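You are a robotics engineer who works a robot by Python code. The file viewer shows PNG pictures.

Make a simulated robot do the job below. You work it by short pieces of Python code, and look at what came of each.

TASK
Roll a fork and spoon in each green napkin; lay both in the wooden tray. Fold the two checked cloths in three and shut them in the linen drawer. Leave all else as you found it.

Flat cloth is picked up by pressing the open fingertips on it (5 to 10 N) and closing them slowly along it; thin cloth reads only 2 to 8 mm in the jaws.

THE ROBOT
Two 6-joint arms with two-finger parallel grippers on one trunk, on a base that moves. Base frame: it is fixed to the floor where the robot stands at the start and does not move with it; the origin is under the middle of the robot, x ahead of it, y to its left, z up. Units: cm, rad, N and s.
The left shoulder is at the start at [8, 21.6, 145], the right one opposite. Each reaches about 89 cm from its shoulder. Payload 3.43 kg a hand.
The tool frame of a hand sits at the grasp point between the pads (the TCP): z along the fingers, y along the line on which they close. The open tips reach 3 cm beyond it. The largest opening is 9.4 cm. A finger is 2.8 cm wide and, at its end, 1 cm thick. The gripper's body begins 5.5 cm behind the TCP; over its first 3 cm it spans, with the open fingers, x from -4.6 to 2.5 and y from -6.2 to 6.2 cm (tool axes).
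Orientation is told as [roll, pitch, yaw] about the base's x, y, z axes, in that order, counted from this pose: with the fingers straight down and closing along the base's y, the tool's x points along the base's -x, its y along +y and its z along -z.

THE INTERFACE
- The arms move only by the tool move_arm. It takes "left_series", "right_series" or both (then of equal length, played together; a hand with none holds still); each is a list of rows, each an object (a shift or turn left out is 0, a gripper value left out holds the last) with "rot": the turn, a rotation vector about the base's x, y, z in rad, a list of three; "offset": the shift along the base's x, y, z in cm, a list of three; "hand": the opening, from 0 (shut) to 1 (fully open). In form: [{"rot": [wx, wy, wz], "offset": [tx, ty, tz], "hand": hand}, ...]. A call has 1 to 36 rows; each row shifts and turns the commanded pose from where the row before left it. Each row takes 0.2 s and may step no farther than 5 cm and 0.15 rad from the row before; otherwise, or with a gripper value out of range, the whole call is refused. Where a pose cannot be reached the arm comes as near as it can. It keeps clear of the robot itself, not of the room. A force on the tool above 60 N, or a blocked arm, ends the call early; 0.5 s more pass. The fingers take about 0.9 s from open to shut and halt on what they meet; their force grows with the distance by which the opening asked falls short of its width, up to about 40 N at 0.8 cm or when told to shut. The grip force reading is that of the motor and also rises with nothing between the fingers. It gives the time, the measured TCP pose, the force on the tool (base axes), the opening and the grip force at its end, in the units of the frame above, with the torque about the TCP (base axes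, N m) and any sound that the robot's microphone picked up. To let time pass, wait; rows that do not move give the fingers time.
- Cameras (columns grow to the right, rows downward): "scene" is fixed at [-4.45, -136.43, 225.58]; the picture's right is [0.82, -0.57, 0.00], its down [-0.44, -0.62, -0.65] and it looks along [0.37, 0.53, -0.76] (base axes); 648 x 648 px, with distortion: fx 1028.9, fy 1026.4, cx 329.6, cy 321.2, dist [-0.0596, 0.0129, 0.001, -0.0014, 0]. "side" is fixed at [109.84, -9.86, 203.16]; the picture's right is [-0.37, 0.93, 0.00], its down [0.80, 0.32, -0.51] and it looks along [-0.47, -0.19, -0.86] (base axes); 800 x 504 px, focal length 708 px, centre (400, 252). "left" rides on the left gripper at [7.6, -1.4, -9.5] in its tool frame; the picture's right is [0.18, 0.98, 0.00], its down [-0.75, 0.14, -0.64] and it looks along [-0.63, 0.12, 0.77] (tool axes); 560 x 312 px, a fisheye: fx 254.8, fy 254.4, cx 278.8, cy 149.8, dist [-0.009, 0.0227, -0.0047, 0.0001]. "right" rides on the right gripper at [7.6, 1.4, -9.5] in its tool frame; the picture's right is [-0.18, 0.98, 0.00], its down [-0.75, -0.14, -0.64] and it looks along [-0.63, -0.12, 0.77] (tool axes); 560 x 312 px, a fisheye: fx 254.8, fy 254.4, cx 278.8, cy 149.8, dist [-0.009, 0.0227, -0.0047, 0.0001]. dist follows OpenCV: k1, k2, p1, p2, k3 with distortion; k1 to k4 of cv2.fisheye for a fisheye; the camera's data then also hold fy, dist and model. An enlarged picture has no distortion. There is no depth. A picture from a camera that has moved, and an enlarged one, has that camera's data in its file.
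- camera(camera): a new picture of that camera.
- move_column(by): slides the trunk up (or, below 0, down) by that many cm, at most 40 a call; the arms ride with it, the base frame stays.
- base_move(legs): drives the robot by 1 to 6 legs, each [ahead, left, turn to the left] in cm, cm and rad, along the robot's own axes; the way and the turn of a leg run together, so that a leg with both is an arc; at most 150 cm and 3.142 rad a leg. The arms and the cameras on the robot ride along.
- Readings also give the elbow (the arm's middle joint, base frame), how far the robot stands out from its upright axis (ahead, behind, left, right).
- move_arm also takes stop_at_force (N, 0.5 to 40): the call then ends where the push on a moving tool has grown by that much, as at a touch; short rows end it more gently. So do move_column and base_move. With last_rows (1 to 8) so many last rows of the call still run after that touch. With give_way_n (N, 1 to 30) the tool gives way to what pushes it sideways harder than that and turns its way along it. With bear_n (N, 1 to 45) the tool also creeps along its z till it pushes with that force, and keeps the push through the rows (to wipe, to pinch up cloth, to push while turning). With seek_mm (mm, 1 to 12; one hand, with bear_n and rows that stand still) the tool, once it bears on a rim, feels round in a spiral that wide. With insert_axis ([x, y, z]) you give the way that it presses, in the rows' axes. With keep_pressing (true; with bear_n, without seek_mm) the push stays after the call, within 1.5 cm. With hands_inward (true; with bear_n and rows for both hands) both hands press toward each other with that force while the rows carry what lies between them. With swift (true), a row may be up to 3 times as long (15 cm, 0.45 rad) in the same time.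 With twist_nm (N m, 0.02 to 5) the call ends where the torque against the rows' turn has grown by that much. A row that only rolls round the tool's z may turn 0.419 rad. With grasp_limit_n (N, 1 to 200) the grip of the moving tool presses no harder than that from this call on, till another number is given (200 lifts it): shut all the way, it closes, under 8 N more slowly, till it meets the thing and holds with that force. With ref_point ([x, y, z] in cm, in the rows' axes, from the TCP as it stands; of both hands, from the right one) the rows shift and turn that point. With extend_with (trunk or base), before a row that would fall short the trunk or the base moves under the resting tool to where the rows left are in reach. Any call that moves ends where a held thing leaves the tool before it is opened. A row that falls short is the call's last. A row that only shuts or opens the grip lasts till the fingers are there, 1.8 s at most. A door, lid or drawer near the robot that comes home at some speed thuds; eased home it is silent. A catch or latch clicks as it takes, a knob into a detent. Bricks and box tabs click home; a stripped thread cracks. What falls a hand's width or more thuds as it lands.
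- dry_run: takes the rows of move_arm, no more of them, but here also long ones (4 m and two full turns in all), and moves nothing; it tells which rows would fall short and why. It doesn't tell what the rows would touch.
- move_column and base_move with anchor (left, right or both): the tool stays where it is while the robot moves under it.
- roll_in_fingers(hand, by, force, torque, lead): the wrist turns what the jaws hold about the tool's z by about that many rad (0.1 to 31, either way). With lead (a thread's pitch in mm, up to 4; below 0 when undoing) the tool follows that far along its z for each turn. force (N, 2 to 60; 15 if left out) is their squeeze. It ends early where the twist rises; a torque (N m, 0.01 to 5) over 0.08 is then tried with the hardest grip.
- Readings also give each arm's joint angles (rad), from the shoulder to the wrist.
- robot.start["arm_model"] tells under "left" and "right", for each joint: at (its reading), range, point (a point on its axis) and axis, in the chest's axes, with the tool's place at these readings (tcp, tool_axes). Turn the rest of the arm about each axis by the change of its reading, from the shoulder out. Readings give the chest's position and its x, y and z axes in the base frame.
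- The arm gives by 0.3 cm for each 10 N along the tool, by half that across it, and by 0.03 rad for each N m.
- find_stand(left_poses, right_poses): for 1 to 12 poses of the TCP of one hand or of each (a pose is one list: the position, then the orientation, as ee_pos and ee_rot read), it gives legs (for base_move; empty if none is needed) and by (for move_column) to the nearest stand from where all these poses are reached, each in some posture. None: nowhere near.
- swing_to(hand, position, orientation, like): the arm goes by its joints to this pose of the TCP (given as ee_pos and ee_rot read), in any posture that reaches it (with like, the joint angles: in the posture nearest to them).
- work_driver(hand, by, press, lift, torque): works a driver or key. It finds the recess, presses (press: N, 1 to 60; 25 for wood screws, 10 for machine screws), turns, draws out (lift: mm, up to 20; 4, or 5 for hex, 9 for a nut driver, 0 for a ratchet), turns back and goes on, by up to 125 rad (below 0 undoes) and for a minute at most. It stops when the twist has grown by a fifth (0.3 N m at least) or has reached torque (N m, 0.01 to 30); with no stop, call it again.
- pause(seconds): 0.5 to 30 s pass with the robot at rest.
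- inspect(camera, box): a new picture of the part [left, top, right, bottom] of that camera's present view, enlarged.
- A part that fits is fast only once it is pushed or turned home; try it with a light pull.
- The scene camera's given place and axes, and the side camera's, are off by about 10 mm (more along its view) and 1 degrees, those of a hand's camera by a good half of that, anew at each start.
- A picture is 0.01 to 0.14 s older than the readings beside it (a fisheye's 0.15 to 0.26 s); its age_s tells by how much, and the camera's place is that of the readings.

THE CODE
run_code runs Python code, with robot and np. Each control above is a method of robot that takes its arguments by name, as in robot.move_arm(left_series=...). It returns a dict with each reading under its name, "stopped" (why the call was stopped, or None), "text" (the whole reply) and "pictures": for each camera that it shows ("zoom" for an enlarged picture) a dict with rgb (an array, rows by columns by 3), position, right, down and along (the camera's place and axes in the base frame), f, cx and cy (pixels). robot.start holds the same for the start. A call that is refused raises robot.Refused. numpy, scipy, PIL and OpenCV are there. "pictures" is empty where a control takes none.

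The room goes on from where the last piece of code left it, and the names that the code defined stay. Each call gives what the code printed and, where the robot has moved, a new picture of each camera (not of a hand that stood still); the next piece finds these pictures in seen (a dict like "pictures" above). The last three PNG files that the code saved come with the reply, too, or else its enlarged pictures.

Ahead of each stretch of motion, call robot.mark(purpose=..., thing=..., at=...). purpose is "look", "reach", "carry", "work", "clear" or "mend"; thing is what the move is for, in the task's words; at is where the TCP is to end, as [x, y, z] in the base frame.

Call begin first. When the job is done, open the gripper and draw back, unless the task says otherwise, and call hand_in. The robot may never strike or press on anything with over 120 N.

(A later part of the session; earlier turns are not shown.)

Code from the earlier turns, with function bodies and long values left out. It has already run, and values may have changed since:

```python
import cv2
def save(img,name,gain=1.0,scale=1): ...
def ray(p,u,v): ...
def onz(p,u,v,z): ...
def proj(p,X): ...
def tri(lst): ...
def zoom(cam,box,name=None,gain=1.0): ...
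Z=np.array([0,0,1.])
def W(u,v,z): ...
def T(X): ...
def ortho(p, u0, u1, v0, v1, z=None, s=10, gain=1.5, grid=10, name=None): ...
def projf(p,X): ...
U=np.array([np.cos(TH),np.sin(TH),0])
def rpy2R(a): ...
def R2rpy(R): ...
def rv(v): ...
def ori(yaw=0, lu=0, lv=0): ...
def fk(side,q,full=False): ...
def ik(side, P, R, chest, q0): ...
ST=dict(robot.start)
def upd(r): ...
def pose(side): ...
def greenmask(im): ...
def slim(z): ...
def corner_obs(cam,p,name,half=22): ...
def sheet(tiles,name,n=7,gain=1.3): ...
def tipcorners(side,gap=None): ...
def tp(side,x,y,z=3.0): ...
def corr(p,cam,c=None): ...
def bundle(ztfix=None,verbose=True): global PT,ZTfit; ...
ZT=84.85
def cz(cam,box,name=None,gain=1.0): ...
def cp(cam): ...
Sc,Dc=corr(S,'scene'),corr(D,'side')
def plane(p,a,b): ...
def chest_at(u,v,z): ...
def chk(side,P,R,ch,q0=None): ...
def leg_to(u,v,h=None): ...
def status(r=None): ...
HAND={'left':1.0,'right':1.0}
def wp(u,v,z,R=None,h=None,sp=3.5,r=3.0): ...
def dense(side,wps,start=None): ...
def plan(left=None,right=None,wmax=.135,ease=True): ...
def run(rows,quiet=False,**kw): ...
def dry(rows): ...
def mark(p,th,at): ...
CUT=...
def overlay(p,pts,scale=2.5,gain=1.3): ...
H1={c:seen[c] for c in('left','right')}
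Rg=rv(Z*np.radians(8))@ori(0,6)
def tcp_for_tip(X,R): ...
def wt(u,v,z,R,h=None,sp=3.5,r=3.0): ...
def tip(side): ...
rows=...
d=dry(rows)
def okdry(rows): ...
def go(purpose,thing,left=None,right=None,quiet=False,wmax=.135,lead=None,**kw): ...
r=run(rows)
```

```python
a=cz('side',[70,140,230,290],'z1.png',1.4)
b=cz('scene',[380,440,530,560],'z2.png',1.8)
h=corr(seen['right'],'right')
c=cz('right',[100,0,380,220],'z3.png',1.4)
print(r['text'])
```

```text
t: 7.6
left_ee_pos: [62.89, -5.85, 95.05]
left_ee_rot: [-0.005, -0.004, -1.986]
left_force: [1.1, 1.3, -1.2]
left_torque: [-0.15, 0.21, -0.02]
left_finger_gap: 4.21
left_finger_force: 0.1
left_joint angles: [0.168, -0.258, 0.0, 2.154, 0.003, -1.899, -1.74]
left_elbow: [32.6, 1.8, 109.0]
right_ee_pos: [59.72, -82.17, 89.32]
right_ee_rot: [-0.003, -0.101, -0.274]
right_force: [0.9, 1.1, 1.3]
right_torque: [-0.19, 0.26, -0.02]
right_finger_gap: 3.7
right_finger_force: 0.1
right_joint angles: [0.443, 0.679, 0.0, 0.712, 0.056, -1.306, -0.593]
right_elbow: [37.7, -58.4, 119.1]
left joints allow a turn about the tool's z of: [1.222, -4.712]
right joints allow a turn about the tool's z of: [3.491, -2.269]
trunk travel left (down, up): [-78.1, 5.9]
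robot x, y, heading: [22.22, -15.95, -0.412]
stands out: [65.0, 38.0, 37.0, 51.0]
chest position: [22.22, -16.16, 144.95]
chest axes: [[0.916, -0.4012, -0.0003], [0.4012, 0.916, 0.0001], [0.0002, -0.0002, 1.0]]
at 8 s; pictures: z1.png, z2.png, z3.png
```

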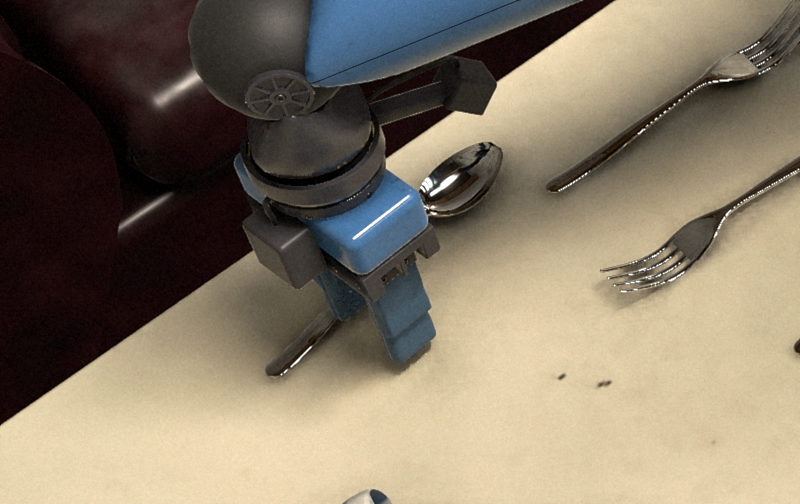

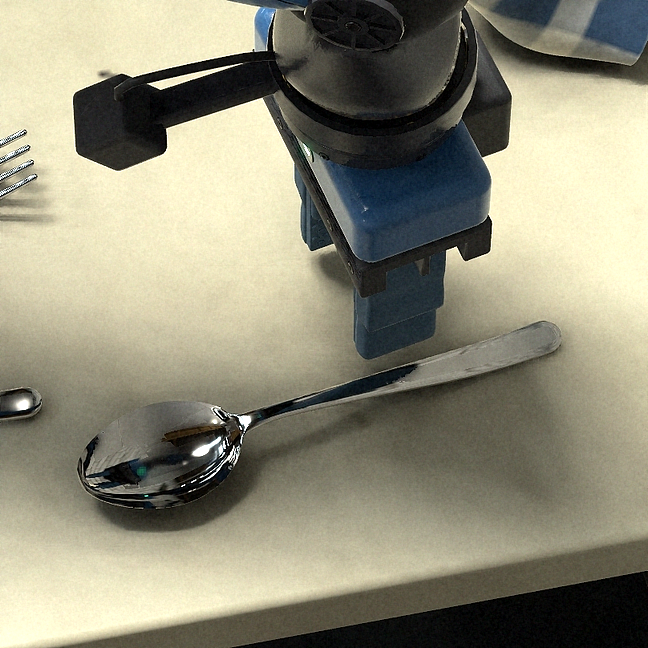

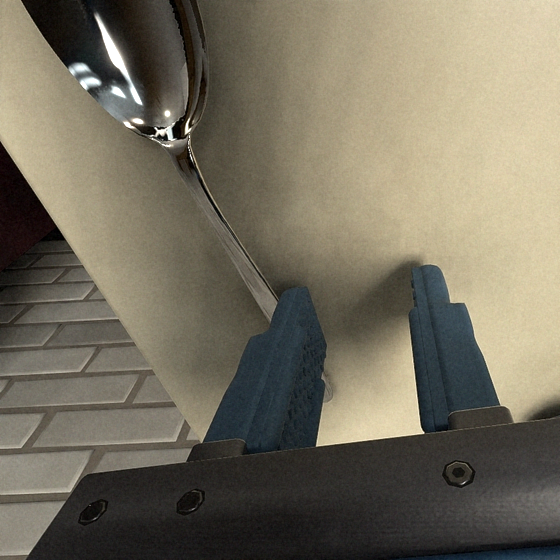

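```python
P=W(61.73,-46.33,96.31)
for x in rows['right']:
    P=P+np.array(x['offset']);print(T(P).round(2),round(x['hand'],2))
for n,(pa,pb) in {'end':((269,373),(561,337)),'tip':((497,146),(81,462))}.items():
    X,e=tri([(a,*pa),(b,*pb)]); print(n,T(X).round(2),e)
X,e=tri([(c,182,152),(b,252,419)]); print('neck',T(X).round(2),e)
save(overlay(b,{str(i):p for i,p in enumerate(tipcorners('right'))},1.5,1.6),'z2.png')
```

```text
[ 63.27 -46.66  96.15] 0.38
[ 66.34 -47.32  95.82] 0.38
[ 69.41 -47.98  95.5 ] 0.39
[ 72.48 -48.64  95.17] 0.39
[ 75.55 -49.3   94.85] 0.39
[ 78.62 -49.96  94.52] 0.4
[ 81.67 -50.6   94.14] 0.4
[ 83.8  -50.96  93.29] 0.4
[ 84.76 -51.06  92.59] 0.39
[ 85.63 -51.12  91.71] 0.39
[ 86.46 -51.15  90.74] 0.39
[ 87.28 -51.18  89.77] 0.38
[ 87.69 -51.2   89.28] 0.38
end [ 94.53 -53.98  85.04] [0.11, 0.11]
tip [ 76.09 -56.48  86.77] [0.03, 0.03]
neck [ 82.39 -55.84  86.48] [0.06, 0.06]
at 8 s; pictures: z2.png
```

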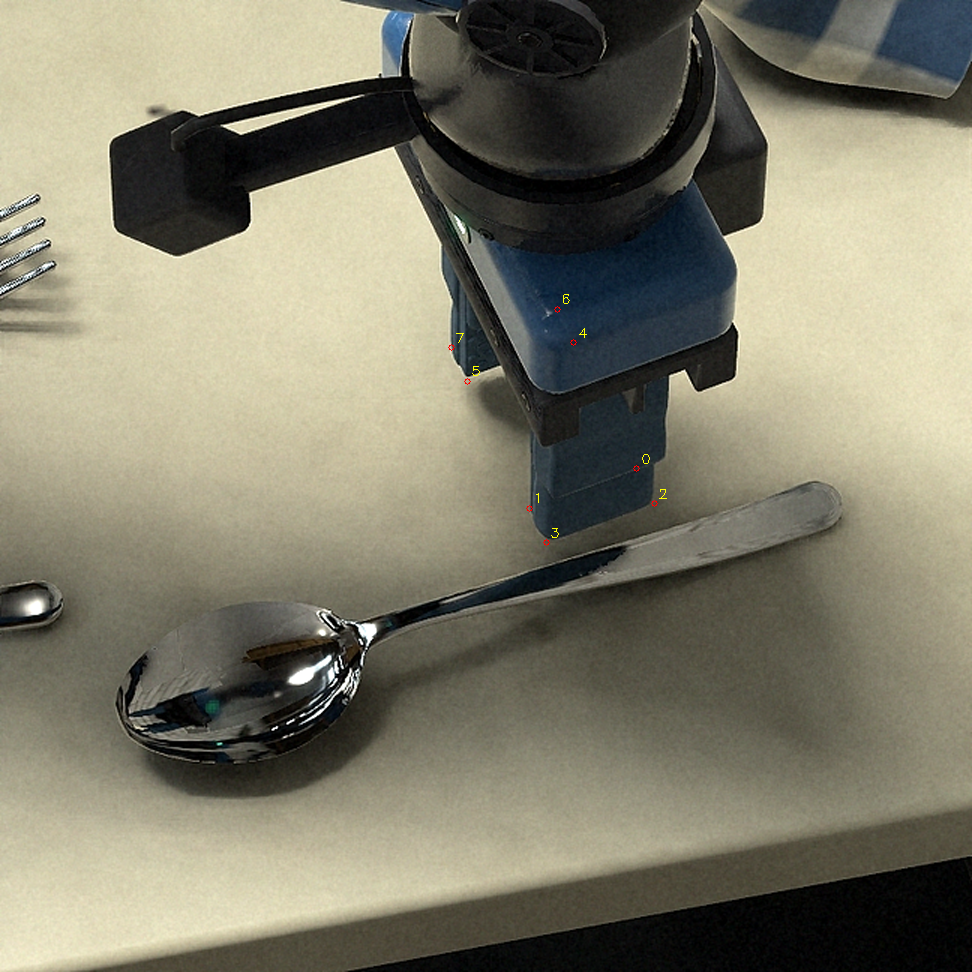

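```python
r=go('mend','spoon',right=[wt(87.6,-51.5,88.8,Rg,sp=2,r=1.5),wt(85.3,-55.3,88.8,Rg,sp=2,r=1.5),wt(85.3,-55.3,85.7,Rg,sp=1.5)]);print(tip('right'))
c=cz('right',[100,0,400,220],'z3.png',1.4)
```

```text
left uvz [59.96 19.9  95.06] dir [-0. -0. -1.] y [ 1.  0. -0.] F [ 0.4  1.7 -1.1] gap 4.21 gF 0.1 q [  10.  -15.  123.    0. -109. -100.]
right uvz [ 84.92 -55.39  88.66] dir [ 0.1   0.02 -0.99] y [-0.14  0.99  0.  ] F [ 3.5 -0.2  1.5] gap 3.7 gF 0.1 q [ 31.  38.  41.   4. -75. -39.]
t 9.5 chest [ 26.8  -5.9 145. ] hd -0.41
  | right joints allow a turn about the tool's z of: [3.665, -2.269]
[ 85.23392852 -55.3278705   85.67655961]
at 9 s; pictures: scene, right, side, z3.png
```

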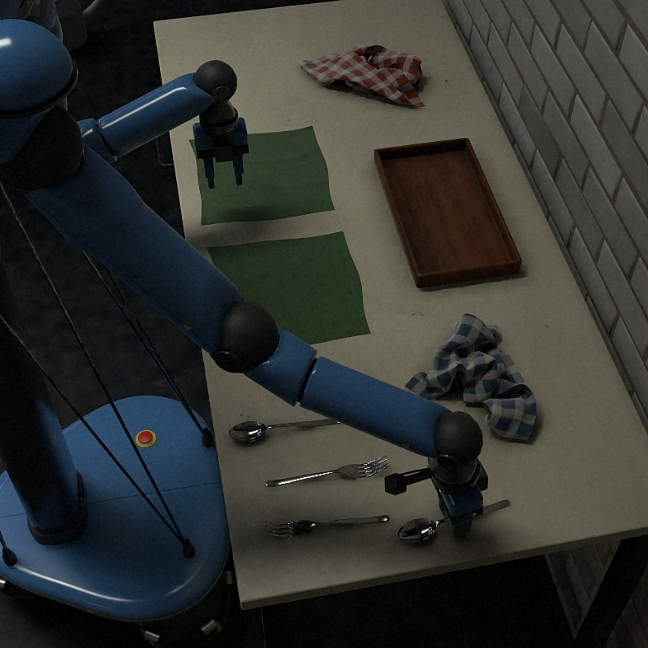

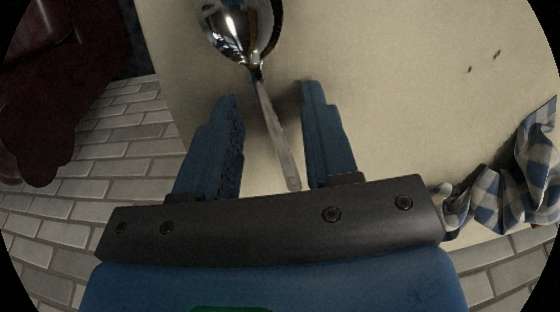

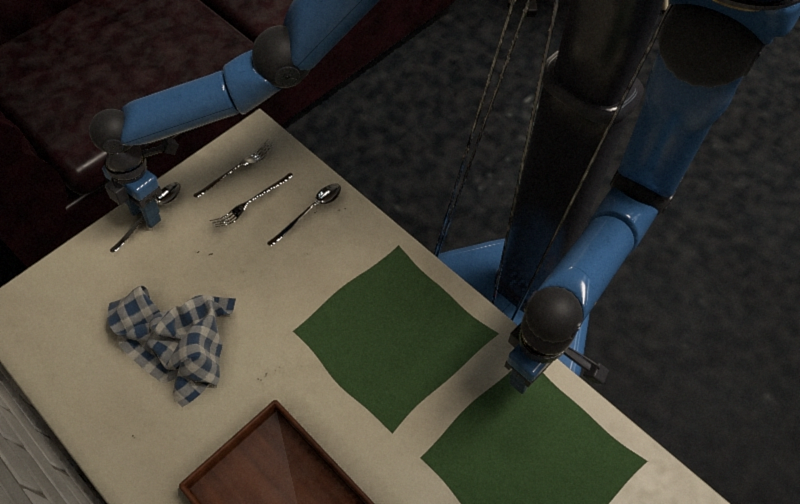

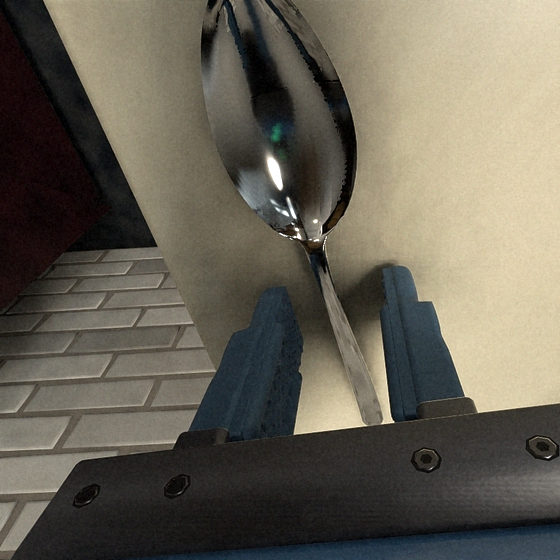

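```python
def grip(purpose,thing,left=None,right=None,extra=0,**kw):
    rows={}
    if left is not None: rows['left']=[dict(hand=float(left))]+[dict() for _ in range(extra)]
    if right is not None: rows['right']=[dict(hand=float(right))]+[dict() for _ in range(extra)]
    mark(purpose,thing,pose('right' if right is not None else 'left')[0])
    return run(rows,**kw)
r=go('reach','spoon',right=[wt(85.3,-55.3,85.25,Rg,h=.25,sp=1)],quiet=True)
r=grip('reach','spoon',right=0,grasp_limit_n=20)
assert 0.3<ST['right_finger_gap']<1.4
Rp=rv(Z*np.radians(81.5))@Rg
Rm=rv(Z*np.radians(10))@Rg
r=go('carry','spoon',right=[wt(84,-54,91.5,rv(Z*np.radians(3))@Rg,sp=2.5),wt(65,-7,91.5,Rp,sp=4,r=4),wt(64.3,-2.9,87,Rp,sp=2,r=1),wt(64.3,-2.9,85.5,Rp,sp=1)]);print(tip('right'))
```

```text
left uvz [59.97 19.9  95.06] dir [-0. -0. -1.] y [ 1.  0. -0.] F [ 0.2  1.6 -1.4] gap 4.21 gF 0.0 q [  10.  -15.  123.    0. -109. -100.]
right uvz [ 84.96 -55.29  88.23] dir [ 0.11  0.01 -0.99] y [-0.14  0.99 -0.  ] F [1.1 1.3 3.3] gap 0.67 gF 25.9 q [ 30.  38.  41.   4. -73. -39.]
t 11.4 chest [ 26.8  -5.9 145. ] hd -0.41
  | left_mean force: [0.93, 1.35, -1.26]
  | right_mean force: [2.05, 0.53, 2.15]
  | right joints allow a turn about the tool's z of: [3.665, -2.269]
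left uvz [59.97 19.92 95.02] dir [-0. -0. -1.] y [ 1.  0. -0.] F [ 0.4  1.7 -1.1] gap 4.21 gF 0.0 q [  10.  -15.  123.    0. -109. -100.]
right uvz [64.37 -3.17 88.54] dir [-0.    0.1  -0.99] y [-1.    0.01  0.  ] F [ 0.9 -1.5  0.2] gap 0.67 gF 25.6 q [-37.   2.  95.   5. -94. -52.]
t 15.9 chest [ 26.8  -5.9 145. ] hd -0.41
  | right joints allow a turn about the tool's z of: [3.84, -2.094]
[64.36148294 -2.86986027 85.55532581]
at 16 s; pictures: scene, right, side
```

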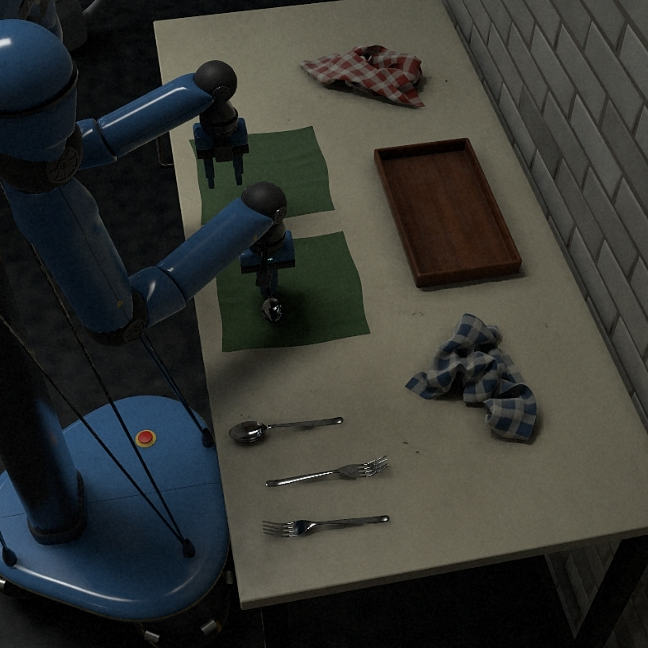

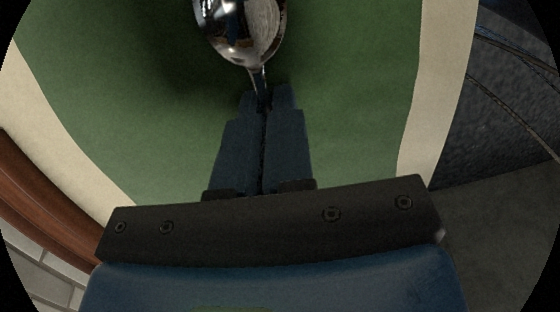

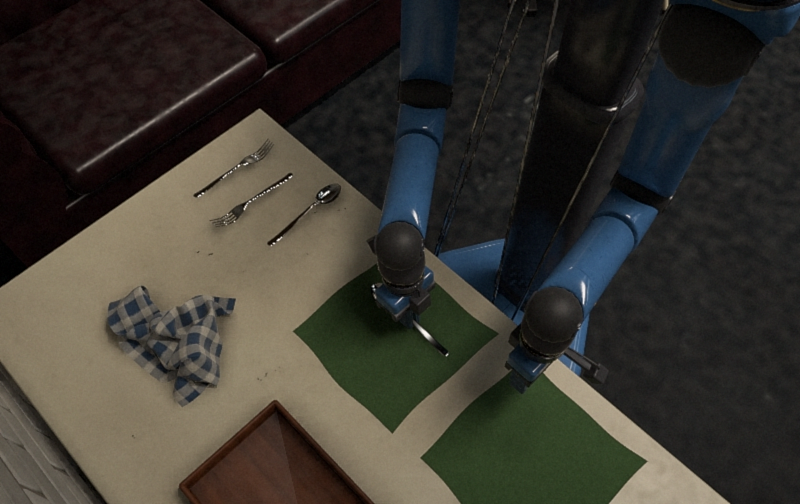

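```python
r=grip('clear','spoon',right=.3,quiet=True)
Rf=ori(-3.9)
r=go('reach','fork',right=[wt(64.3,-3.5,91,Rp,h=.35,sp=2.5),wt(66.3,-51,91,Rf,sp=4,r=3.5),wt(66.35,-52.35,87.5,Rf,sp=2.5,r=1),wt(66.35,-52.35,85.3,Rf,h=.3,sp=1.5)]);print(tip('right'))
c=cz('right',[100,0,400,220],'z3.png',1.4)
a=cz('side',[330,270,480,380],'z1.png',1.6)
b=cz('scene',[220,230,340,350],'z2.png',2)
```

```text
left uvz [59.98 19.92 95.03] dir [-0. -0. -1.] y [ 1.  0. -0.] F [ 0.3  2.1 -1. ] gap 4.21 gF 0.0 q [  10.  -15.  123.    0. -109. -100.]
right uvz [ 66.29 -52.43  88.28] dir [-0. -0. -1.] y [ 0.07  1.   -0.  ] F [ 2.  -1.1  2. ] gap 2.85 gF 0.0 q [ 38.   7.  88.  -0. -95. -34.]
t 20.9 chest [ 26.8  -5.9 145. ] hd -0.41
  | right joints allow a turn about the tool's z of: [3.491, -2.269]
[ 66.28008549 -52.43914146  85.2800615 ]
at 21 s; pictures: scene, right, side, z3.png, z1.png, z2.png
```

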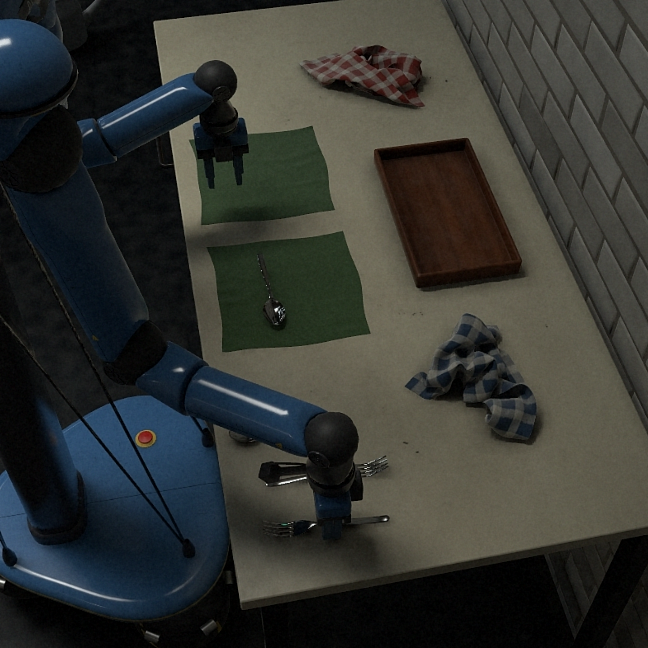

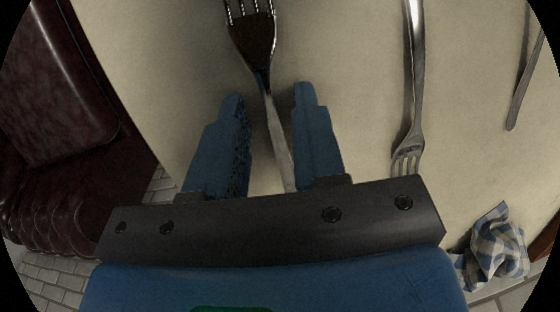

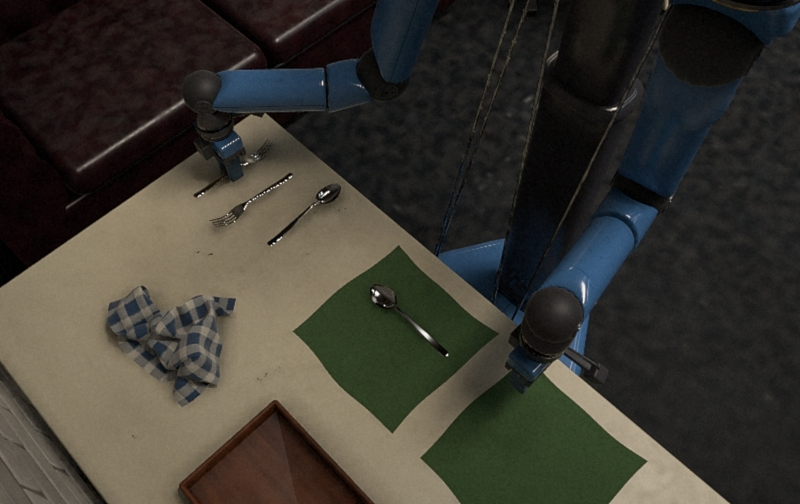

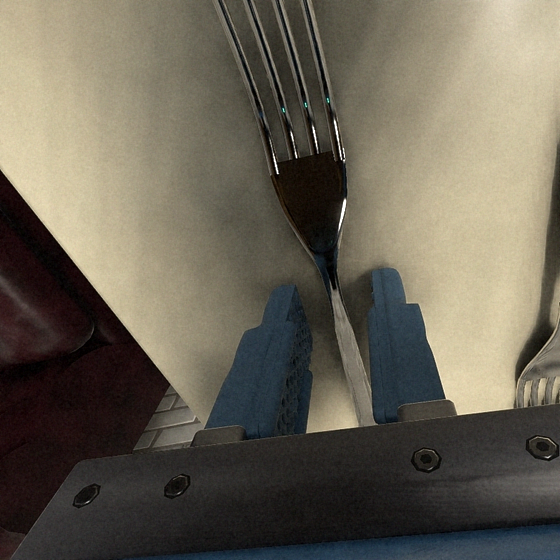

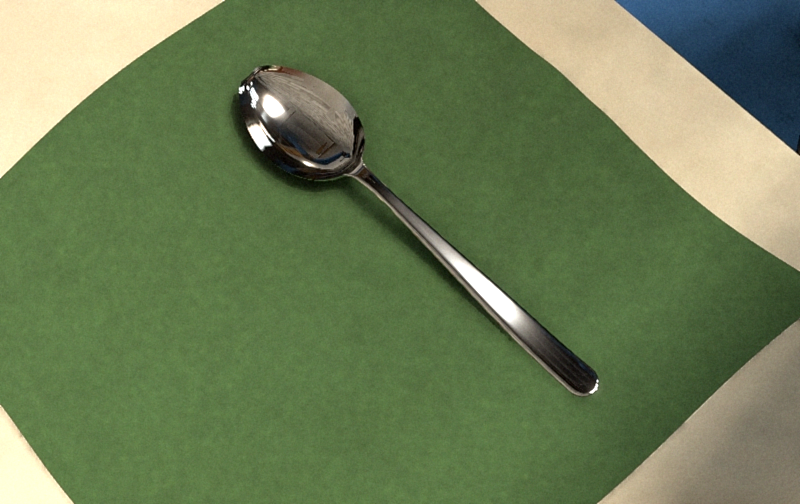

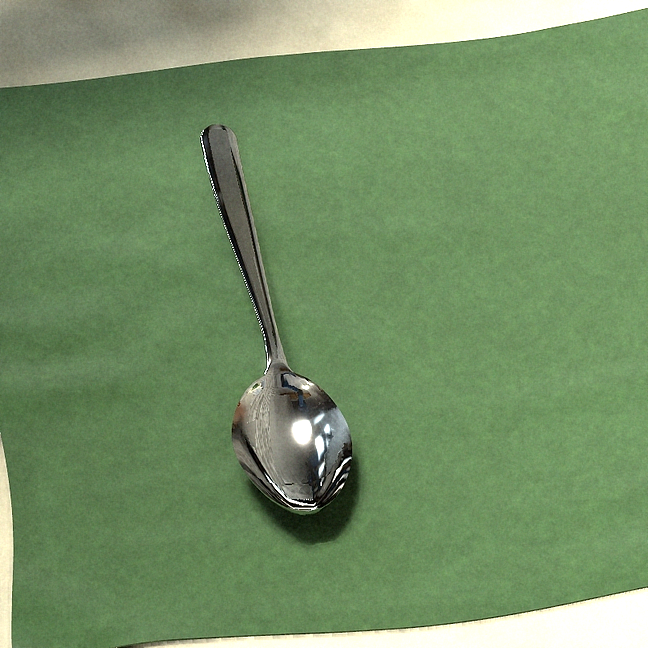

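```python
for n,(pa,pb) in {'end':((592,391),(218,125)),'neck':((366,176),(276,358)),'tip':((256,68),(307,511))}.items():
    X,e=tri([(a,*pa),(b,*pb)]); print(n,T(X).round(2),e)
r=grip('reach','fork',right=0,quiet=True); print(ST['right_finger_gap'])
assert 0.3<ST['right_finger_gap']<1.4
Rp=rv(-U*np.radians(3.5))@ori(89.6)   # handle end a little down
print(T(Rp@np.array([-1,0,0])))
r=go('carry','fork',right=[wt(66.3,-52,92,Rf,sp=2.5),wt(64.4,-6,92,Rp,sp=4,r=3),wt(64.35,-3.4,88.3,Rp,sp=2,r=1),wt(64.35,-3.4,86.8,Rp,sp=.8)]);print(tip('right'))
c=cz('right',[150,0,380,160],'z3.png',1.6)
a=cz('side',[330,270,480,380],'z1.png',1.6)
b=cz('scene',[220,230,340,350],'z2.png',2)
```

```text
end [64.45  6.41 85.24] [0.0, 0.0]
neck [64.6  -5.81 86.54] [0.02, 0.02]
tip [ 64.44 -12.43  86.45] [0.16, 0.16]
0.69
[ 0.00698126  0.99811047 -0.06104705]
left uvz [59.98 19.92 95.02] dir [-0. -0. -1.] y [ 1.  0. -0.] F [ 0.3  1.8 -1.3] gap 4.21 gF 0.1 q [  10.  -15.  123.    0. -109. -100.]
right uvz [64.36 -3.14 89.81] dir [-0.01 -0.06 -1.  ] y [-1.    0.01  0.  ] F [ 2.8 -0.3  1. ] gap 0.69 gF 17.7 q [ -41.    6.   93.   -3. -101.  -49.]
t 26.9 chest [ 26.8  -5.9 145. ] hd -0.41
  | right joints allow a turn about the tool's z of: [3.84, -2.094]
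[64.34631815 -3.3277758  86.8156172 ]
at 27 s; pictures: scene, right, side, z3.png, z1.png, z2.png
```

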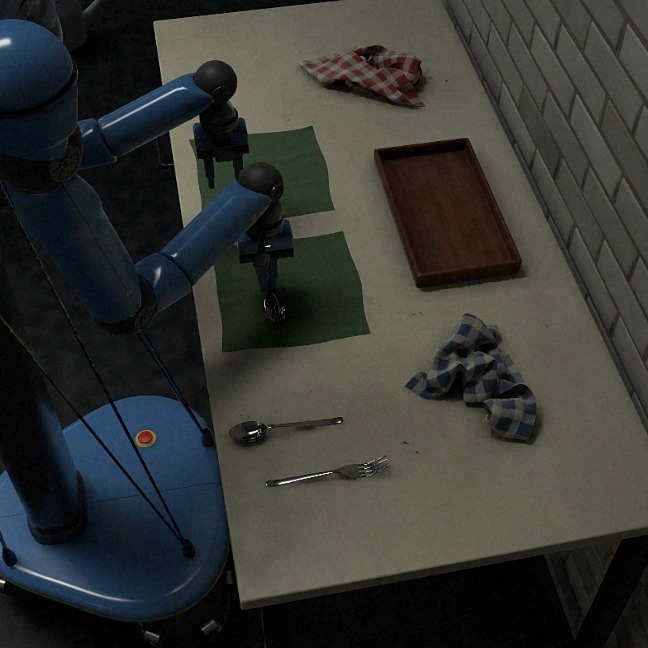

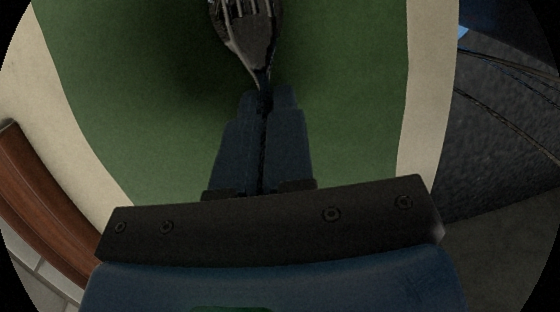

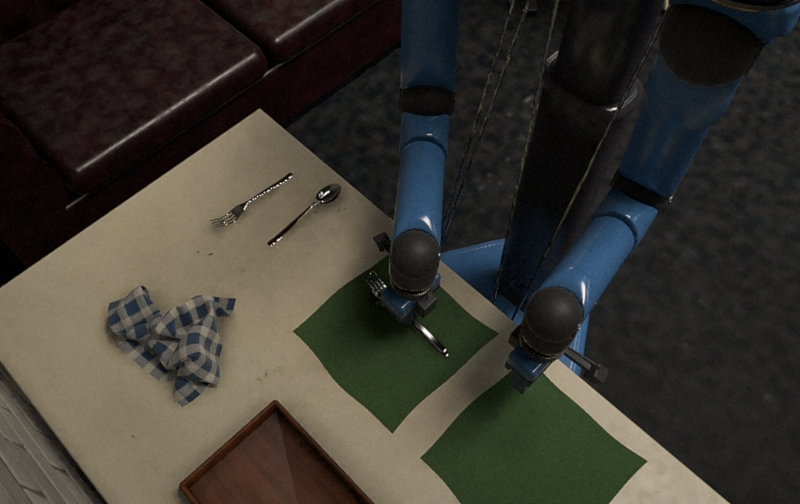

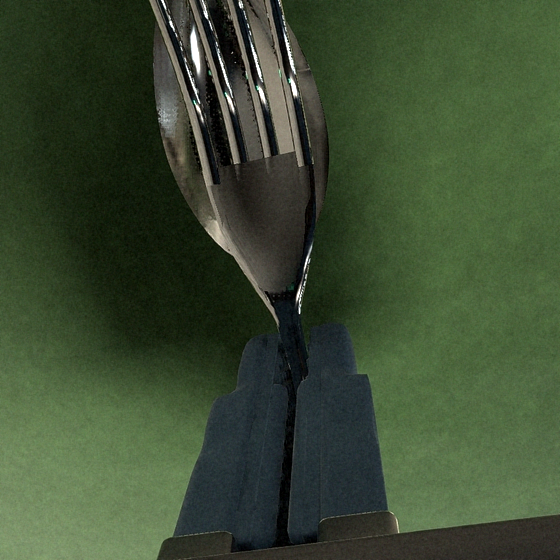

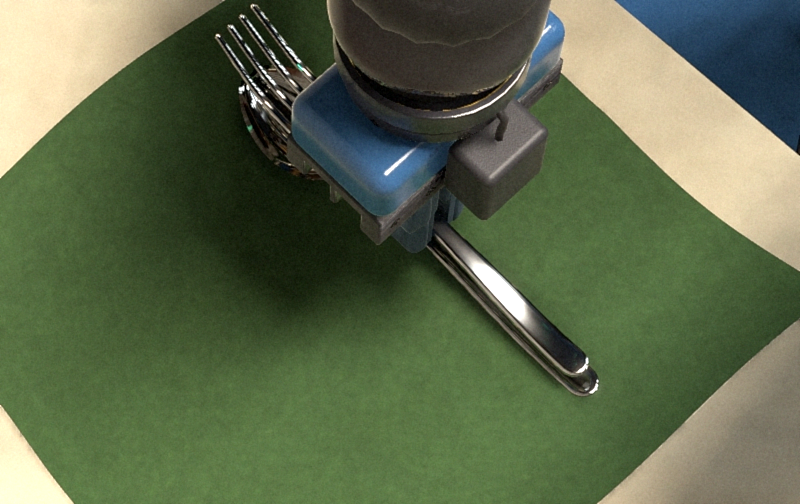

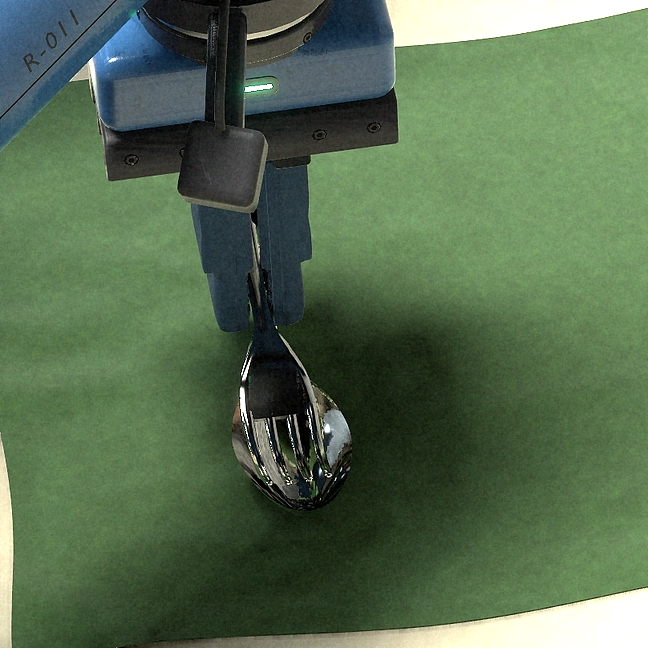

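```python
def green_ortho(p,u0,u1,v0,v1,s=20,z=None):
    im=ortho(p,u0,u1,v0,v1,z=z,s=s,gain=1,grid=0); return greenmask(cv2.GaussianBlur(im,(5,5),0))
def edges_u(p,v,u0=51.5,u1=90,z=None):
    m=green_ortho(p,u0,u1,v-.5,v+.5,z=z).mean(1)>.5; i=np.nonzero(m)[0]; return u1-(i.max()+1)/20,u1-i.min()/20
for v in(-14,-10,-3,4,8): print(v,np.round(edges_u(Sc,v,z=ZT+.15),2),np.round(edges_u(Dc,v,z=ZT+.15),2))
r=go('carry','fork',right=[wt(64.4,-3.4,86.55,Rp,sp=.5)],quiet=True)
r=grip('clear','fork',right=.34,quiet=True)
RL,RR=ori(-90),ori(90)
r=go('reach','green napkin',left=[wt(59.5,16,91.5,RL,.34),wt(57.6,5,90,RL,sp=3),wt(57.5,4,86,RL,sp=2)],right=[wt(64.3,-3.6,90.5,RR,sp=2.5,r=2),wt(57.4,-9.6,90,RR,sp=3,r=2),wt(57.2,-10,86,RR,sp=2)])
a=cz('side',[300,240,510,400],'z1.png',1.6)
b=cz('scene',[200,225,340,365],'z2.png',2)
```

```text
-14 [54.55 80.45] [54.9 80.4]
-10 [55.1 80.6] [55.4 80.6]
-3 [55.25 81.45] [55.45 81.4 ]
4 [55.5 80.9] [55.7  80.85]
8 [55.1 80.8] [55.2 80.8]
left uvz [57.52  3.99 89.04] dir [ 0.  0. -1.] y [1. 0. 0.] F [ 1.5  0.2 -0.9] gap 3.17 gF 0.0 q [-27. -16. 113.  -0. -97. -63.]
right uvz [ 57.16 -10.05  88.93] dir [-0. -0. -1.] y [-1.    0.01  0.  ] F [ 1.9 -0.5  2.4] gap 3.2 gF 0.1 q [-38. -12. 109.  -0. -98. -52.]
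t 31.0 chest [ 26.8  -5.9 145. ] hd -0.41
  | left joints allow a turn about the tool's z of: [1.92, -4.014]
  | right joints allow a turn about the tool's z of: [3.84, -2.094]
at 31 s; pictures: scene, right, left, side, z1.png, z2.png
```

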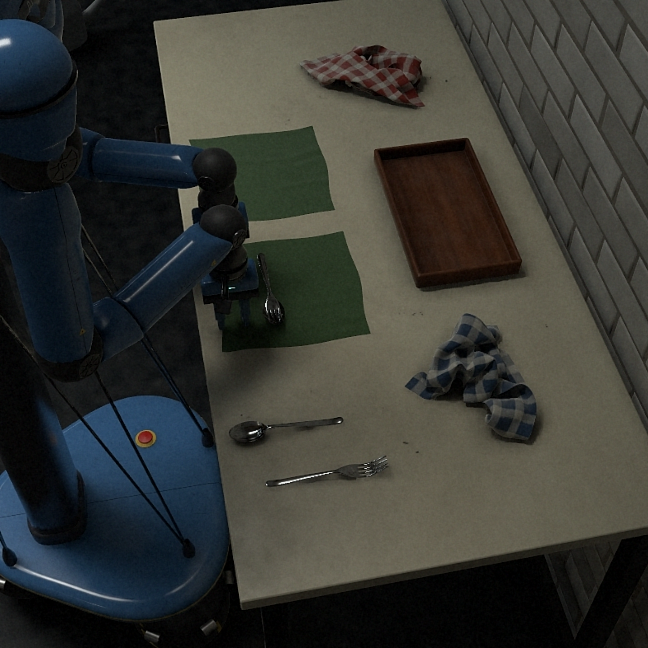

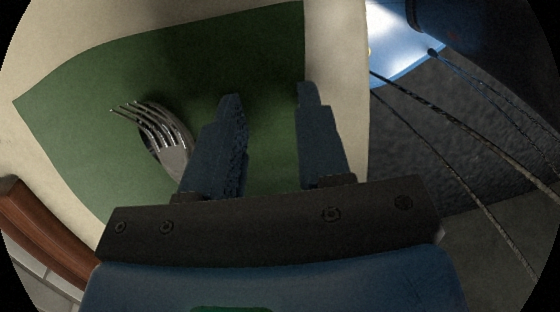

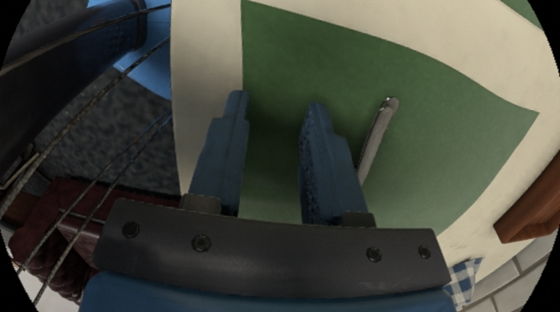

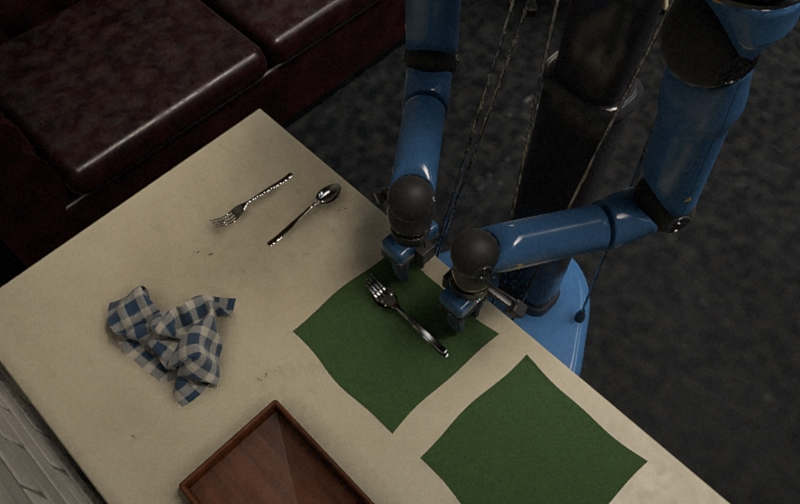

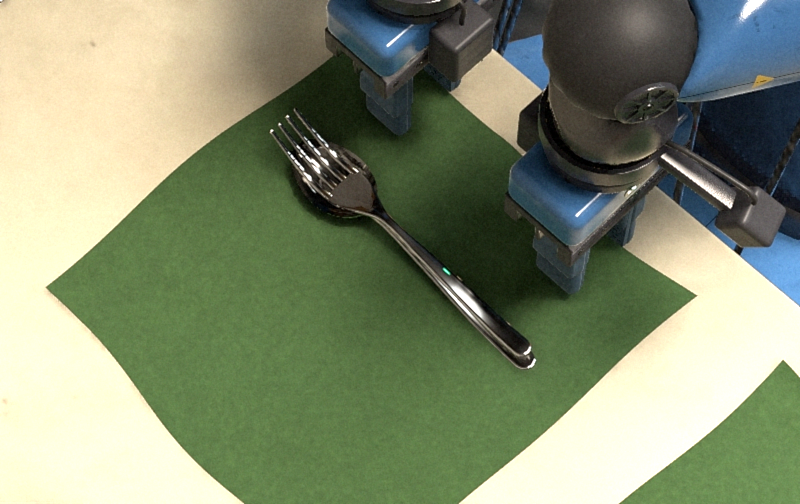

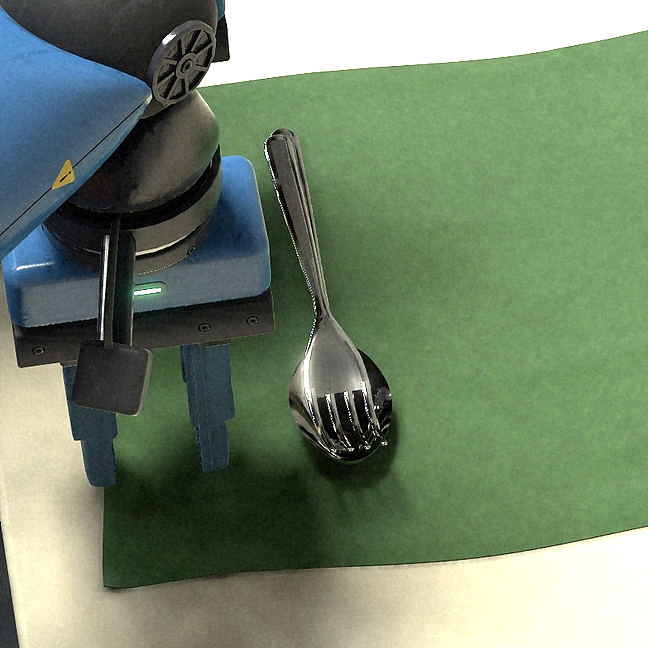

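```python
mark('reach','green napkin',W(57.5,-10,87.9))
rows={s_:[dict(offset=(U*.3-Z*.6).tolist())]+[dict() for _ in range(4)] for s_ in('left','right')}
r=run(rows,bear_n=7);print(tip('left'),tip('right'))
```

```text
left uvz [57.79  4.03 88.13] dir [ 0.  0. -1.] y [1. 0. 0.] F [1.7 0.6 6.7] gap 3.17 gF 0.1 q [-27. -16. 111.   0. -96. -63.]
right uvz [ 57.45 -10.    88.16] dir [-0. -0. -1.] y [-1.    0.01  0.  ] F [1.  0.2 1.2] gap 3.2 gF 0.1 q [-38. -11. 108.  -0. -97. -52.]
t 32.2 chest [ 26.8  -5.9 145. ] hd -0.41
  | left_mean force: [1.66, -0.2, 6.49]
  | right_mean force: [1.1, -0.25, 1.64]
  | left joints allow a turn about the tool's z of: [1.92, -4.014]
  | right joints allow a turn about the tool's z of: [3.84, -2.094]
[57.7942974   4.03018466 85.13      ] [ 57.45481483 -10.00847603  85.1600135 ]
at 32 s; pictures: scene, right, left, side
```

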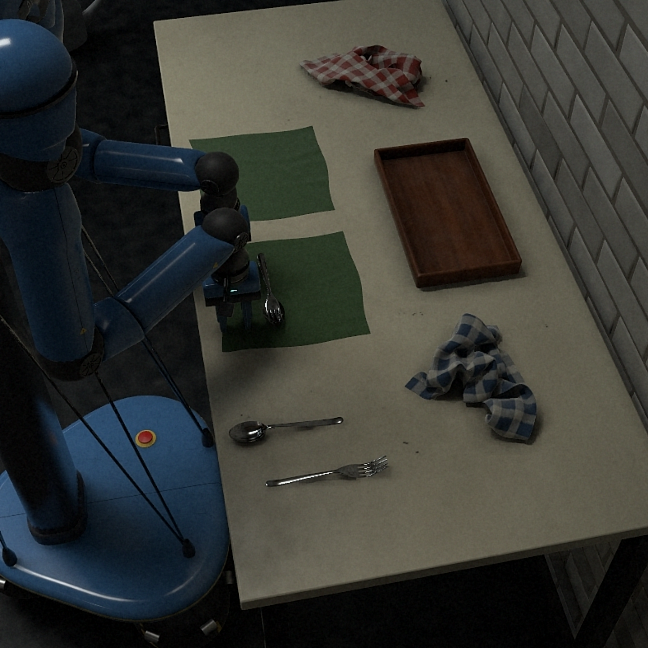

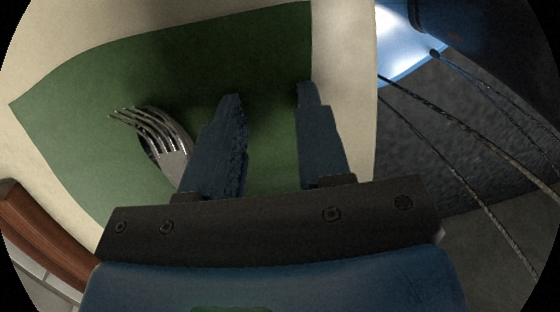

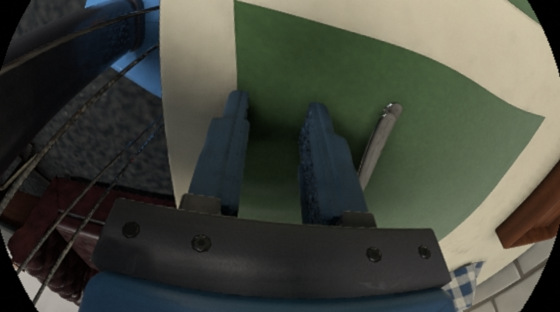

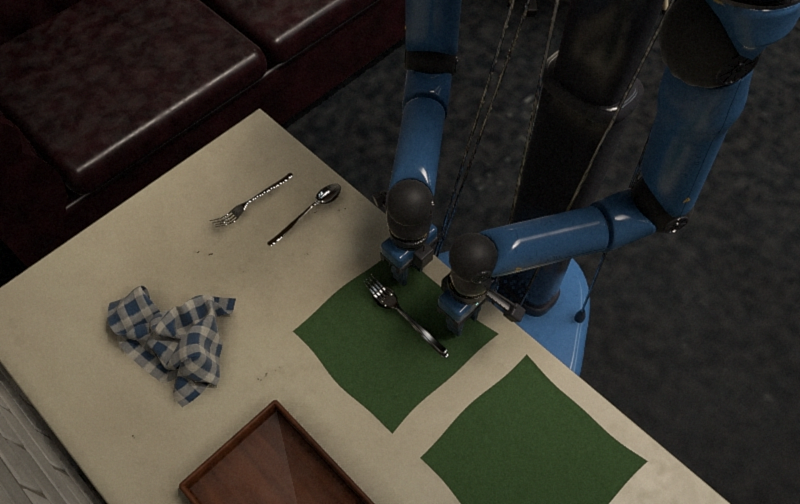

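```python
ZT=85.0
def pinch(thing,sides,n=6,bear=7,pre=3,**kw):
    rows={}
    for s_ in sides:
        h=HAND[s_]; rows[s_]=[dict() for _ in range(pre)]+[dict(hand=float(h*(1-(i+1)/n))) for i in range(n)]+[dict() for _ in range(3)]
    mark('reach',thing,pose(sides[-1])[0])
    return run(rows,bear_n=bear,**kw)
r=pinch('green napkin',['left','right'],grasp_limit_n=200);print(tip('left'),tip('right'))
def hz(cam,name,gain=1.8,box=(150,10,390,190)): return cz(cam,box,name,gain)
l=hz('left',None);c=hz('right',None)
save(np.hstack([l['rgb'],c['rgb']]),'z3.png',1.8)
a=cz('side',[300,240,510,400],'z1.png',1.6)
b=cz('scene',[200,225,340,365],'z2.png',2)
```

```text
left uvz [57.77  4.   88.13] dir [ 0.  0. -1.] y [1. 0. 0.] F [1.6 1.1 9.3] gap 0.71 gF 10.1 q [-27. -16. 111.   0. -96. -63.]
right uvz [57.48 -9.99 88.13] dir [ 0.  0. -1.] y [-1.  0. -0.] F [ 1.9 -1.3  6.8] gap 0.67 gF 5.8 q [-37. -11. 108.   0. -96. -52.]
t 40.1 chest [ 26.7  -5.9 145. ] hd -0.41
  | left_mean force: [1.64, -0.16, 6.96]
  | right_mean force: [1.61, -0.75, 6.75]
  | left joints allow a turn about the tool's z of: [1.92, -4.014]
  | right joints allow a turn about the tool's z of: [3.84, -2.094]
[57.77170984  3.99579614 85.130006  ] [57.48834997 -9.9814367  85.130012  ]
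at 40 s; pictures: scene, right, left, side, z3.png, z1.png, z2.png
```

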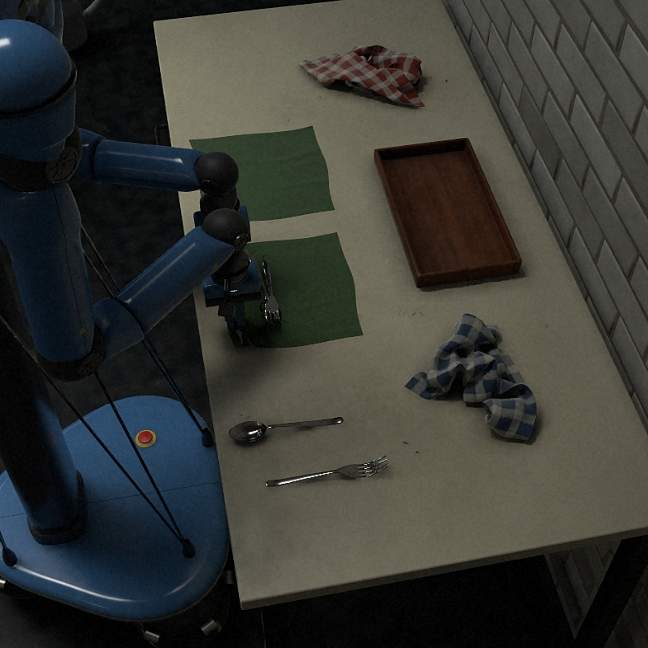

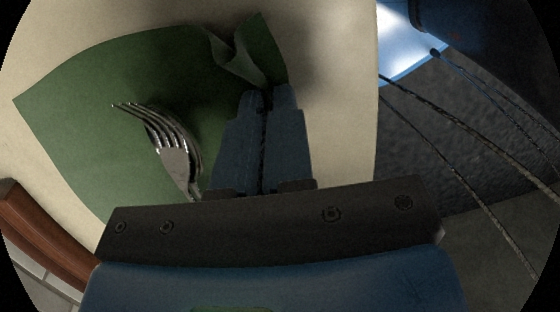

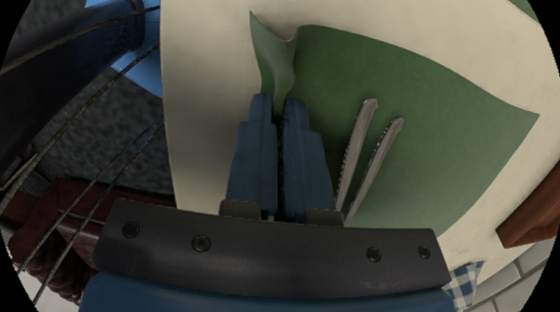

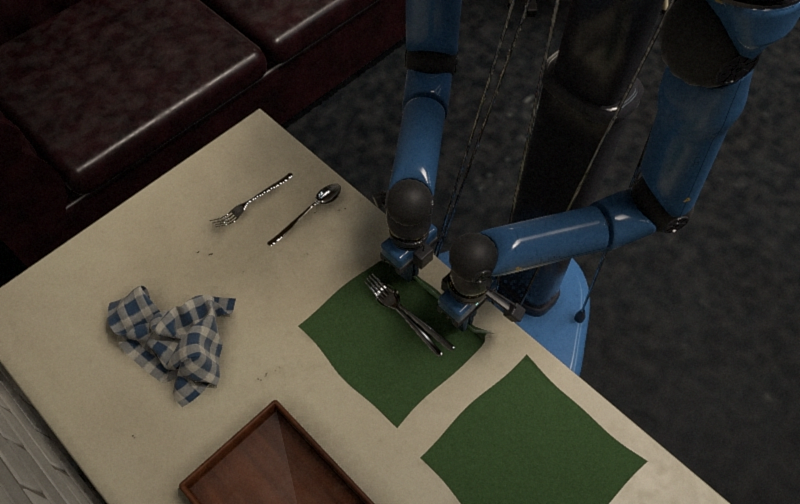

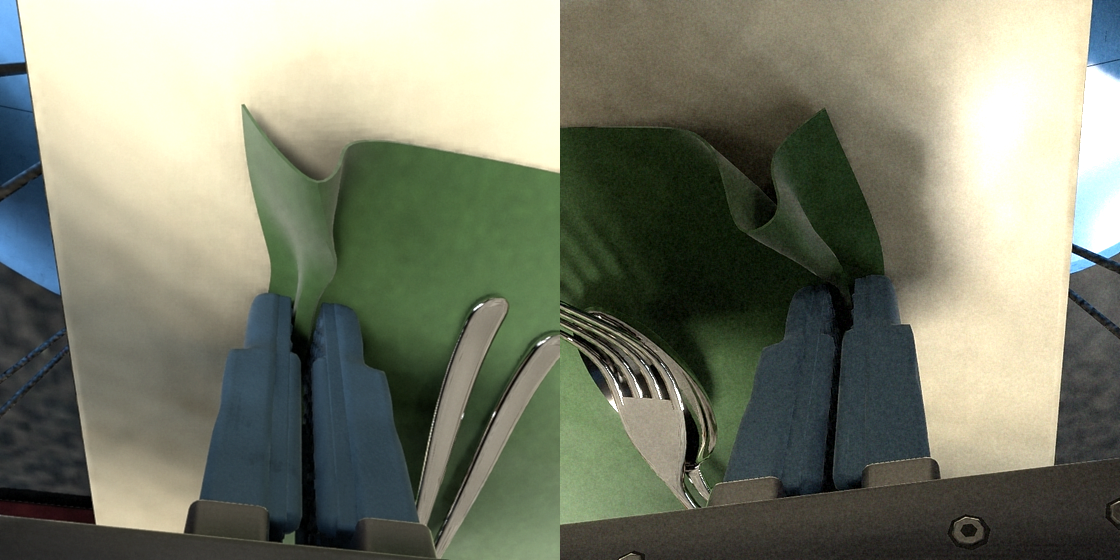

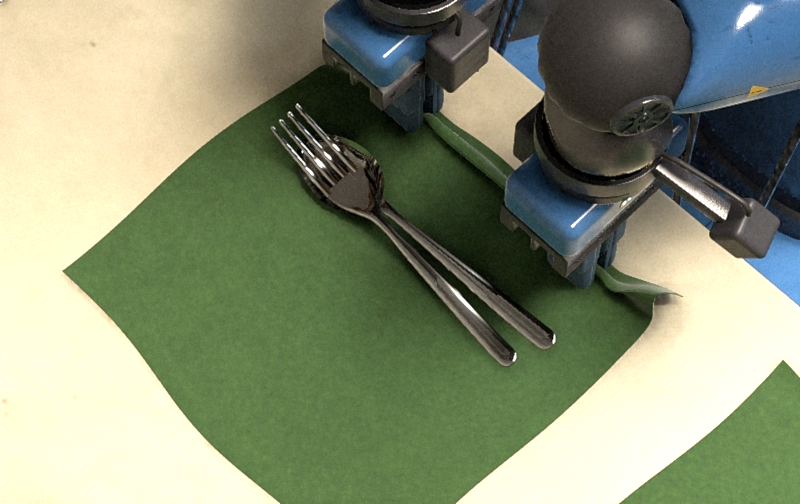

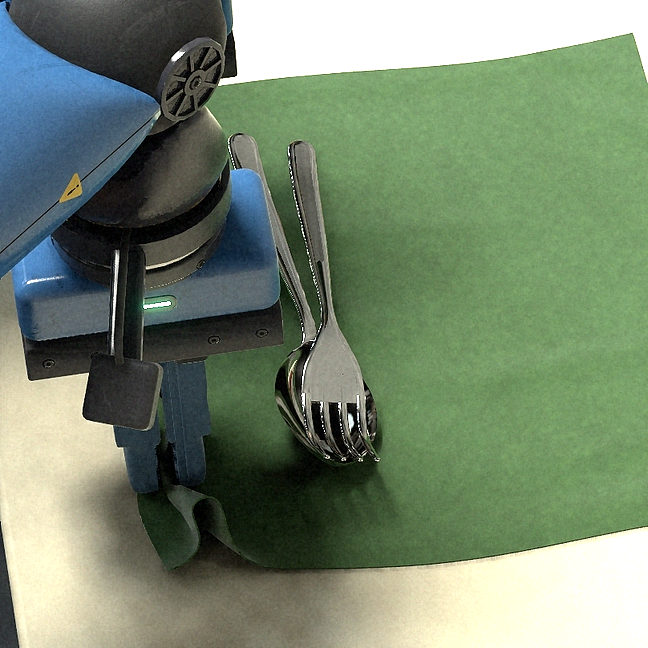

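```python
def both(f,vl,vr): return dict(left=f('left',vl),right=f('right',vr))
YAW={'left':-90,'right':90}
def path(s_,v,pts,h=None): return [wt(p[0],v,p[1],ori(YAW[s_],p[2]),h=(p[4] if len(p)>4 else h),sp=p[3],r=1.5) for p in pts]
pts=[(58.6,88,-3,1.3),(61.3,89.8,-10,1.3),(65.6,89.0,-19,1.3)]
r=go('work','green napkin',left=path('left',4,pts),right=path('right',-10,pts));print(tip('left'),tip('right'))
def look(sb=[300,240,510,400],cb=[200,225,340,365],hands=('left','right'),box=(130,0,410,200)):
    global a,b,HZ
    HZ={h:hz(h,None,box=box) for h in hands}
    if hands: save(np.hstack([HZ[h]['rgb'] for h in hands]),'z3.png',1.8)
    if sb: a=cz('side',sb,'z1.png',1.6)
    if cb: b=cz('scene',cb,'z2.png',1.8)
look()
```

```text
Traceback (most recent call last):
  File "code24", line 6, in <module>
    r=go('work','green napkin',left=path('left',4,pts),right=path('right',-10,pts));print(tip('left'),tip('right'))
  File "code14", line 9, in go
    rows=plan(left,right,wmax); okdry(rows)
                                ~~~~~^^^^^^
  File "code14", line 6, in okdry
    if 'short' in r['text'] and 'would fall short' in r['text']: raise RuntimeError(r['text'])
                                                                 ^^^^^^^^^^^^^^^^^^^^^^^^^^^^^
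RuntimeError: left hand would fall short: row 8, 9 (row 8: joint 5 at its end (1 is at the shoulder); short by 0.6 cm and 0.017 rad; the last pose is in reach with the trunk moved by 5.0 cm; with extend_with the robot looks for a place from which the rows are in reach)
at 40 s; pictures: scene, side
```

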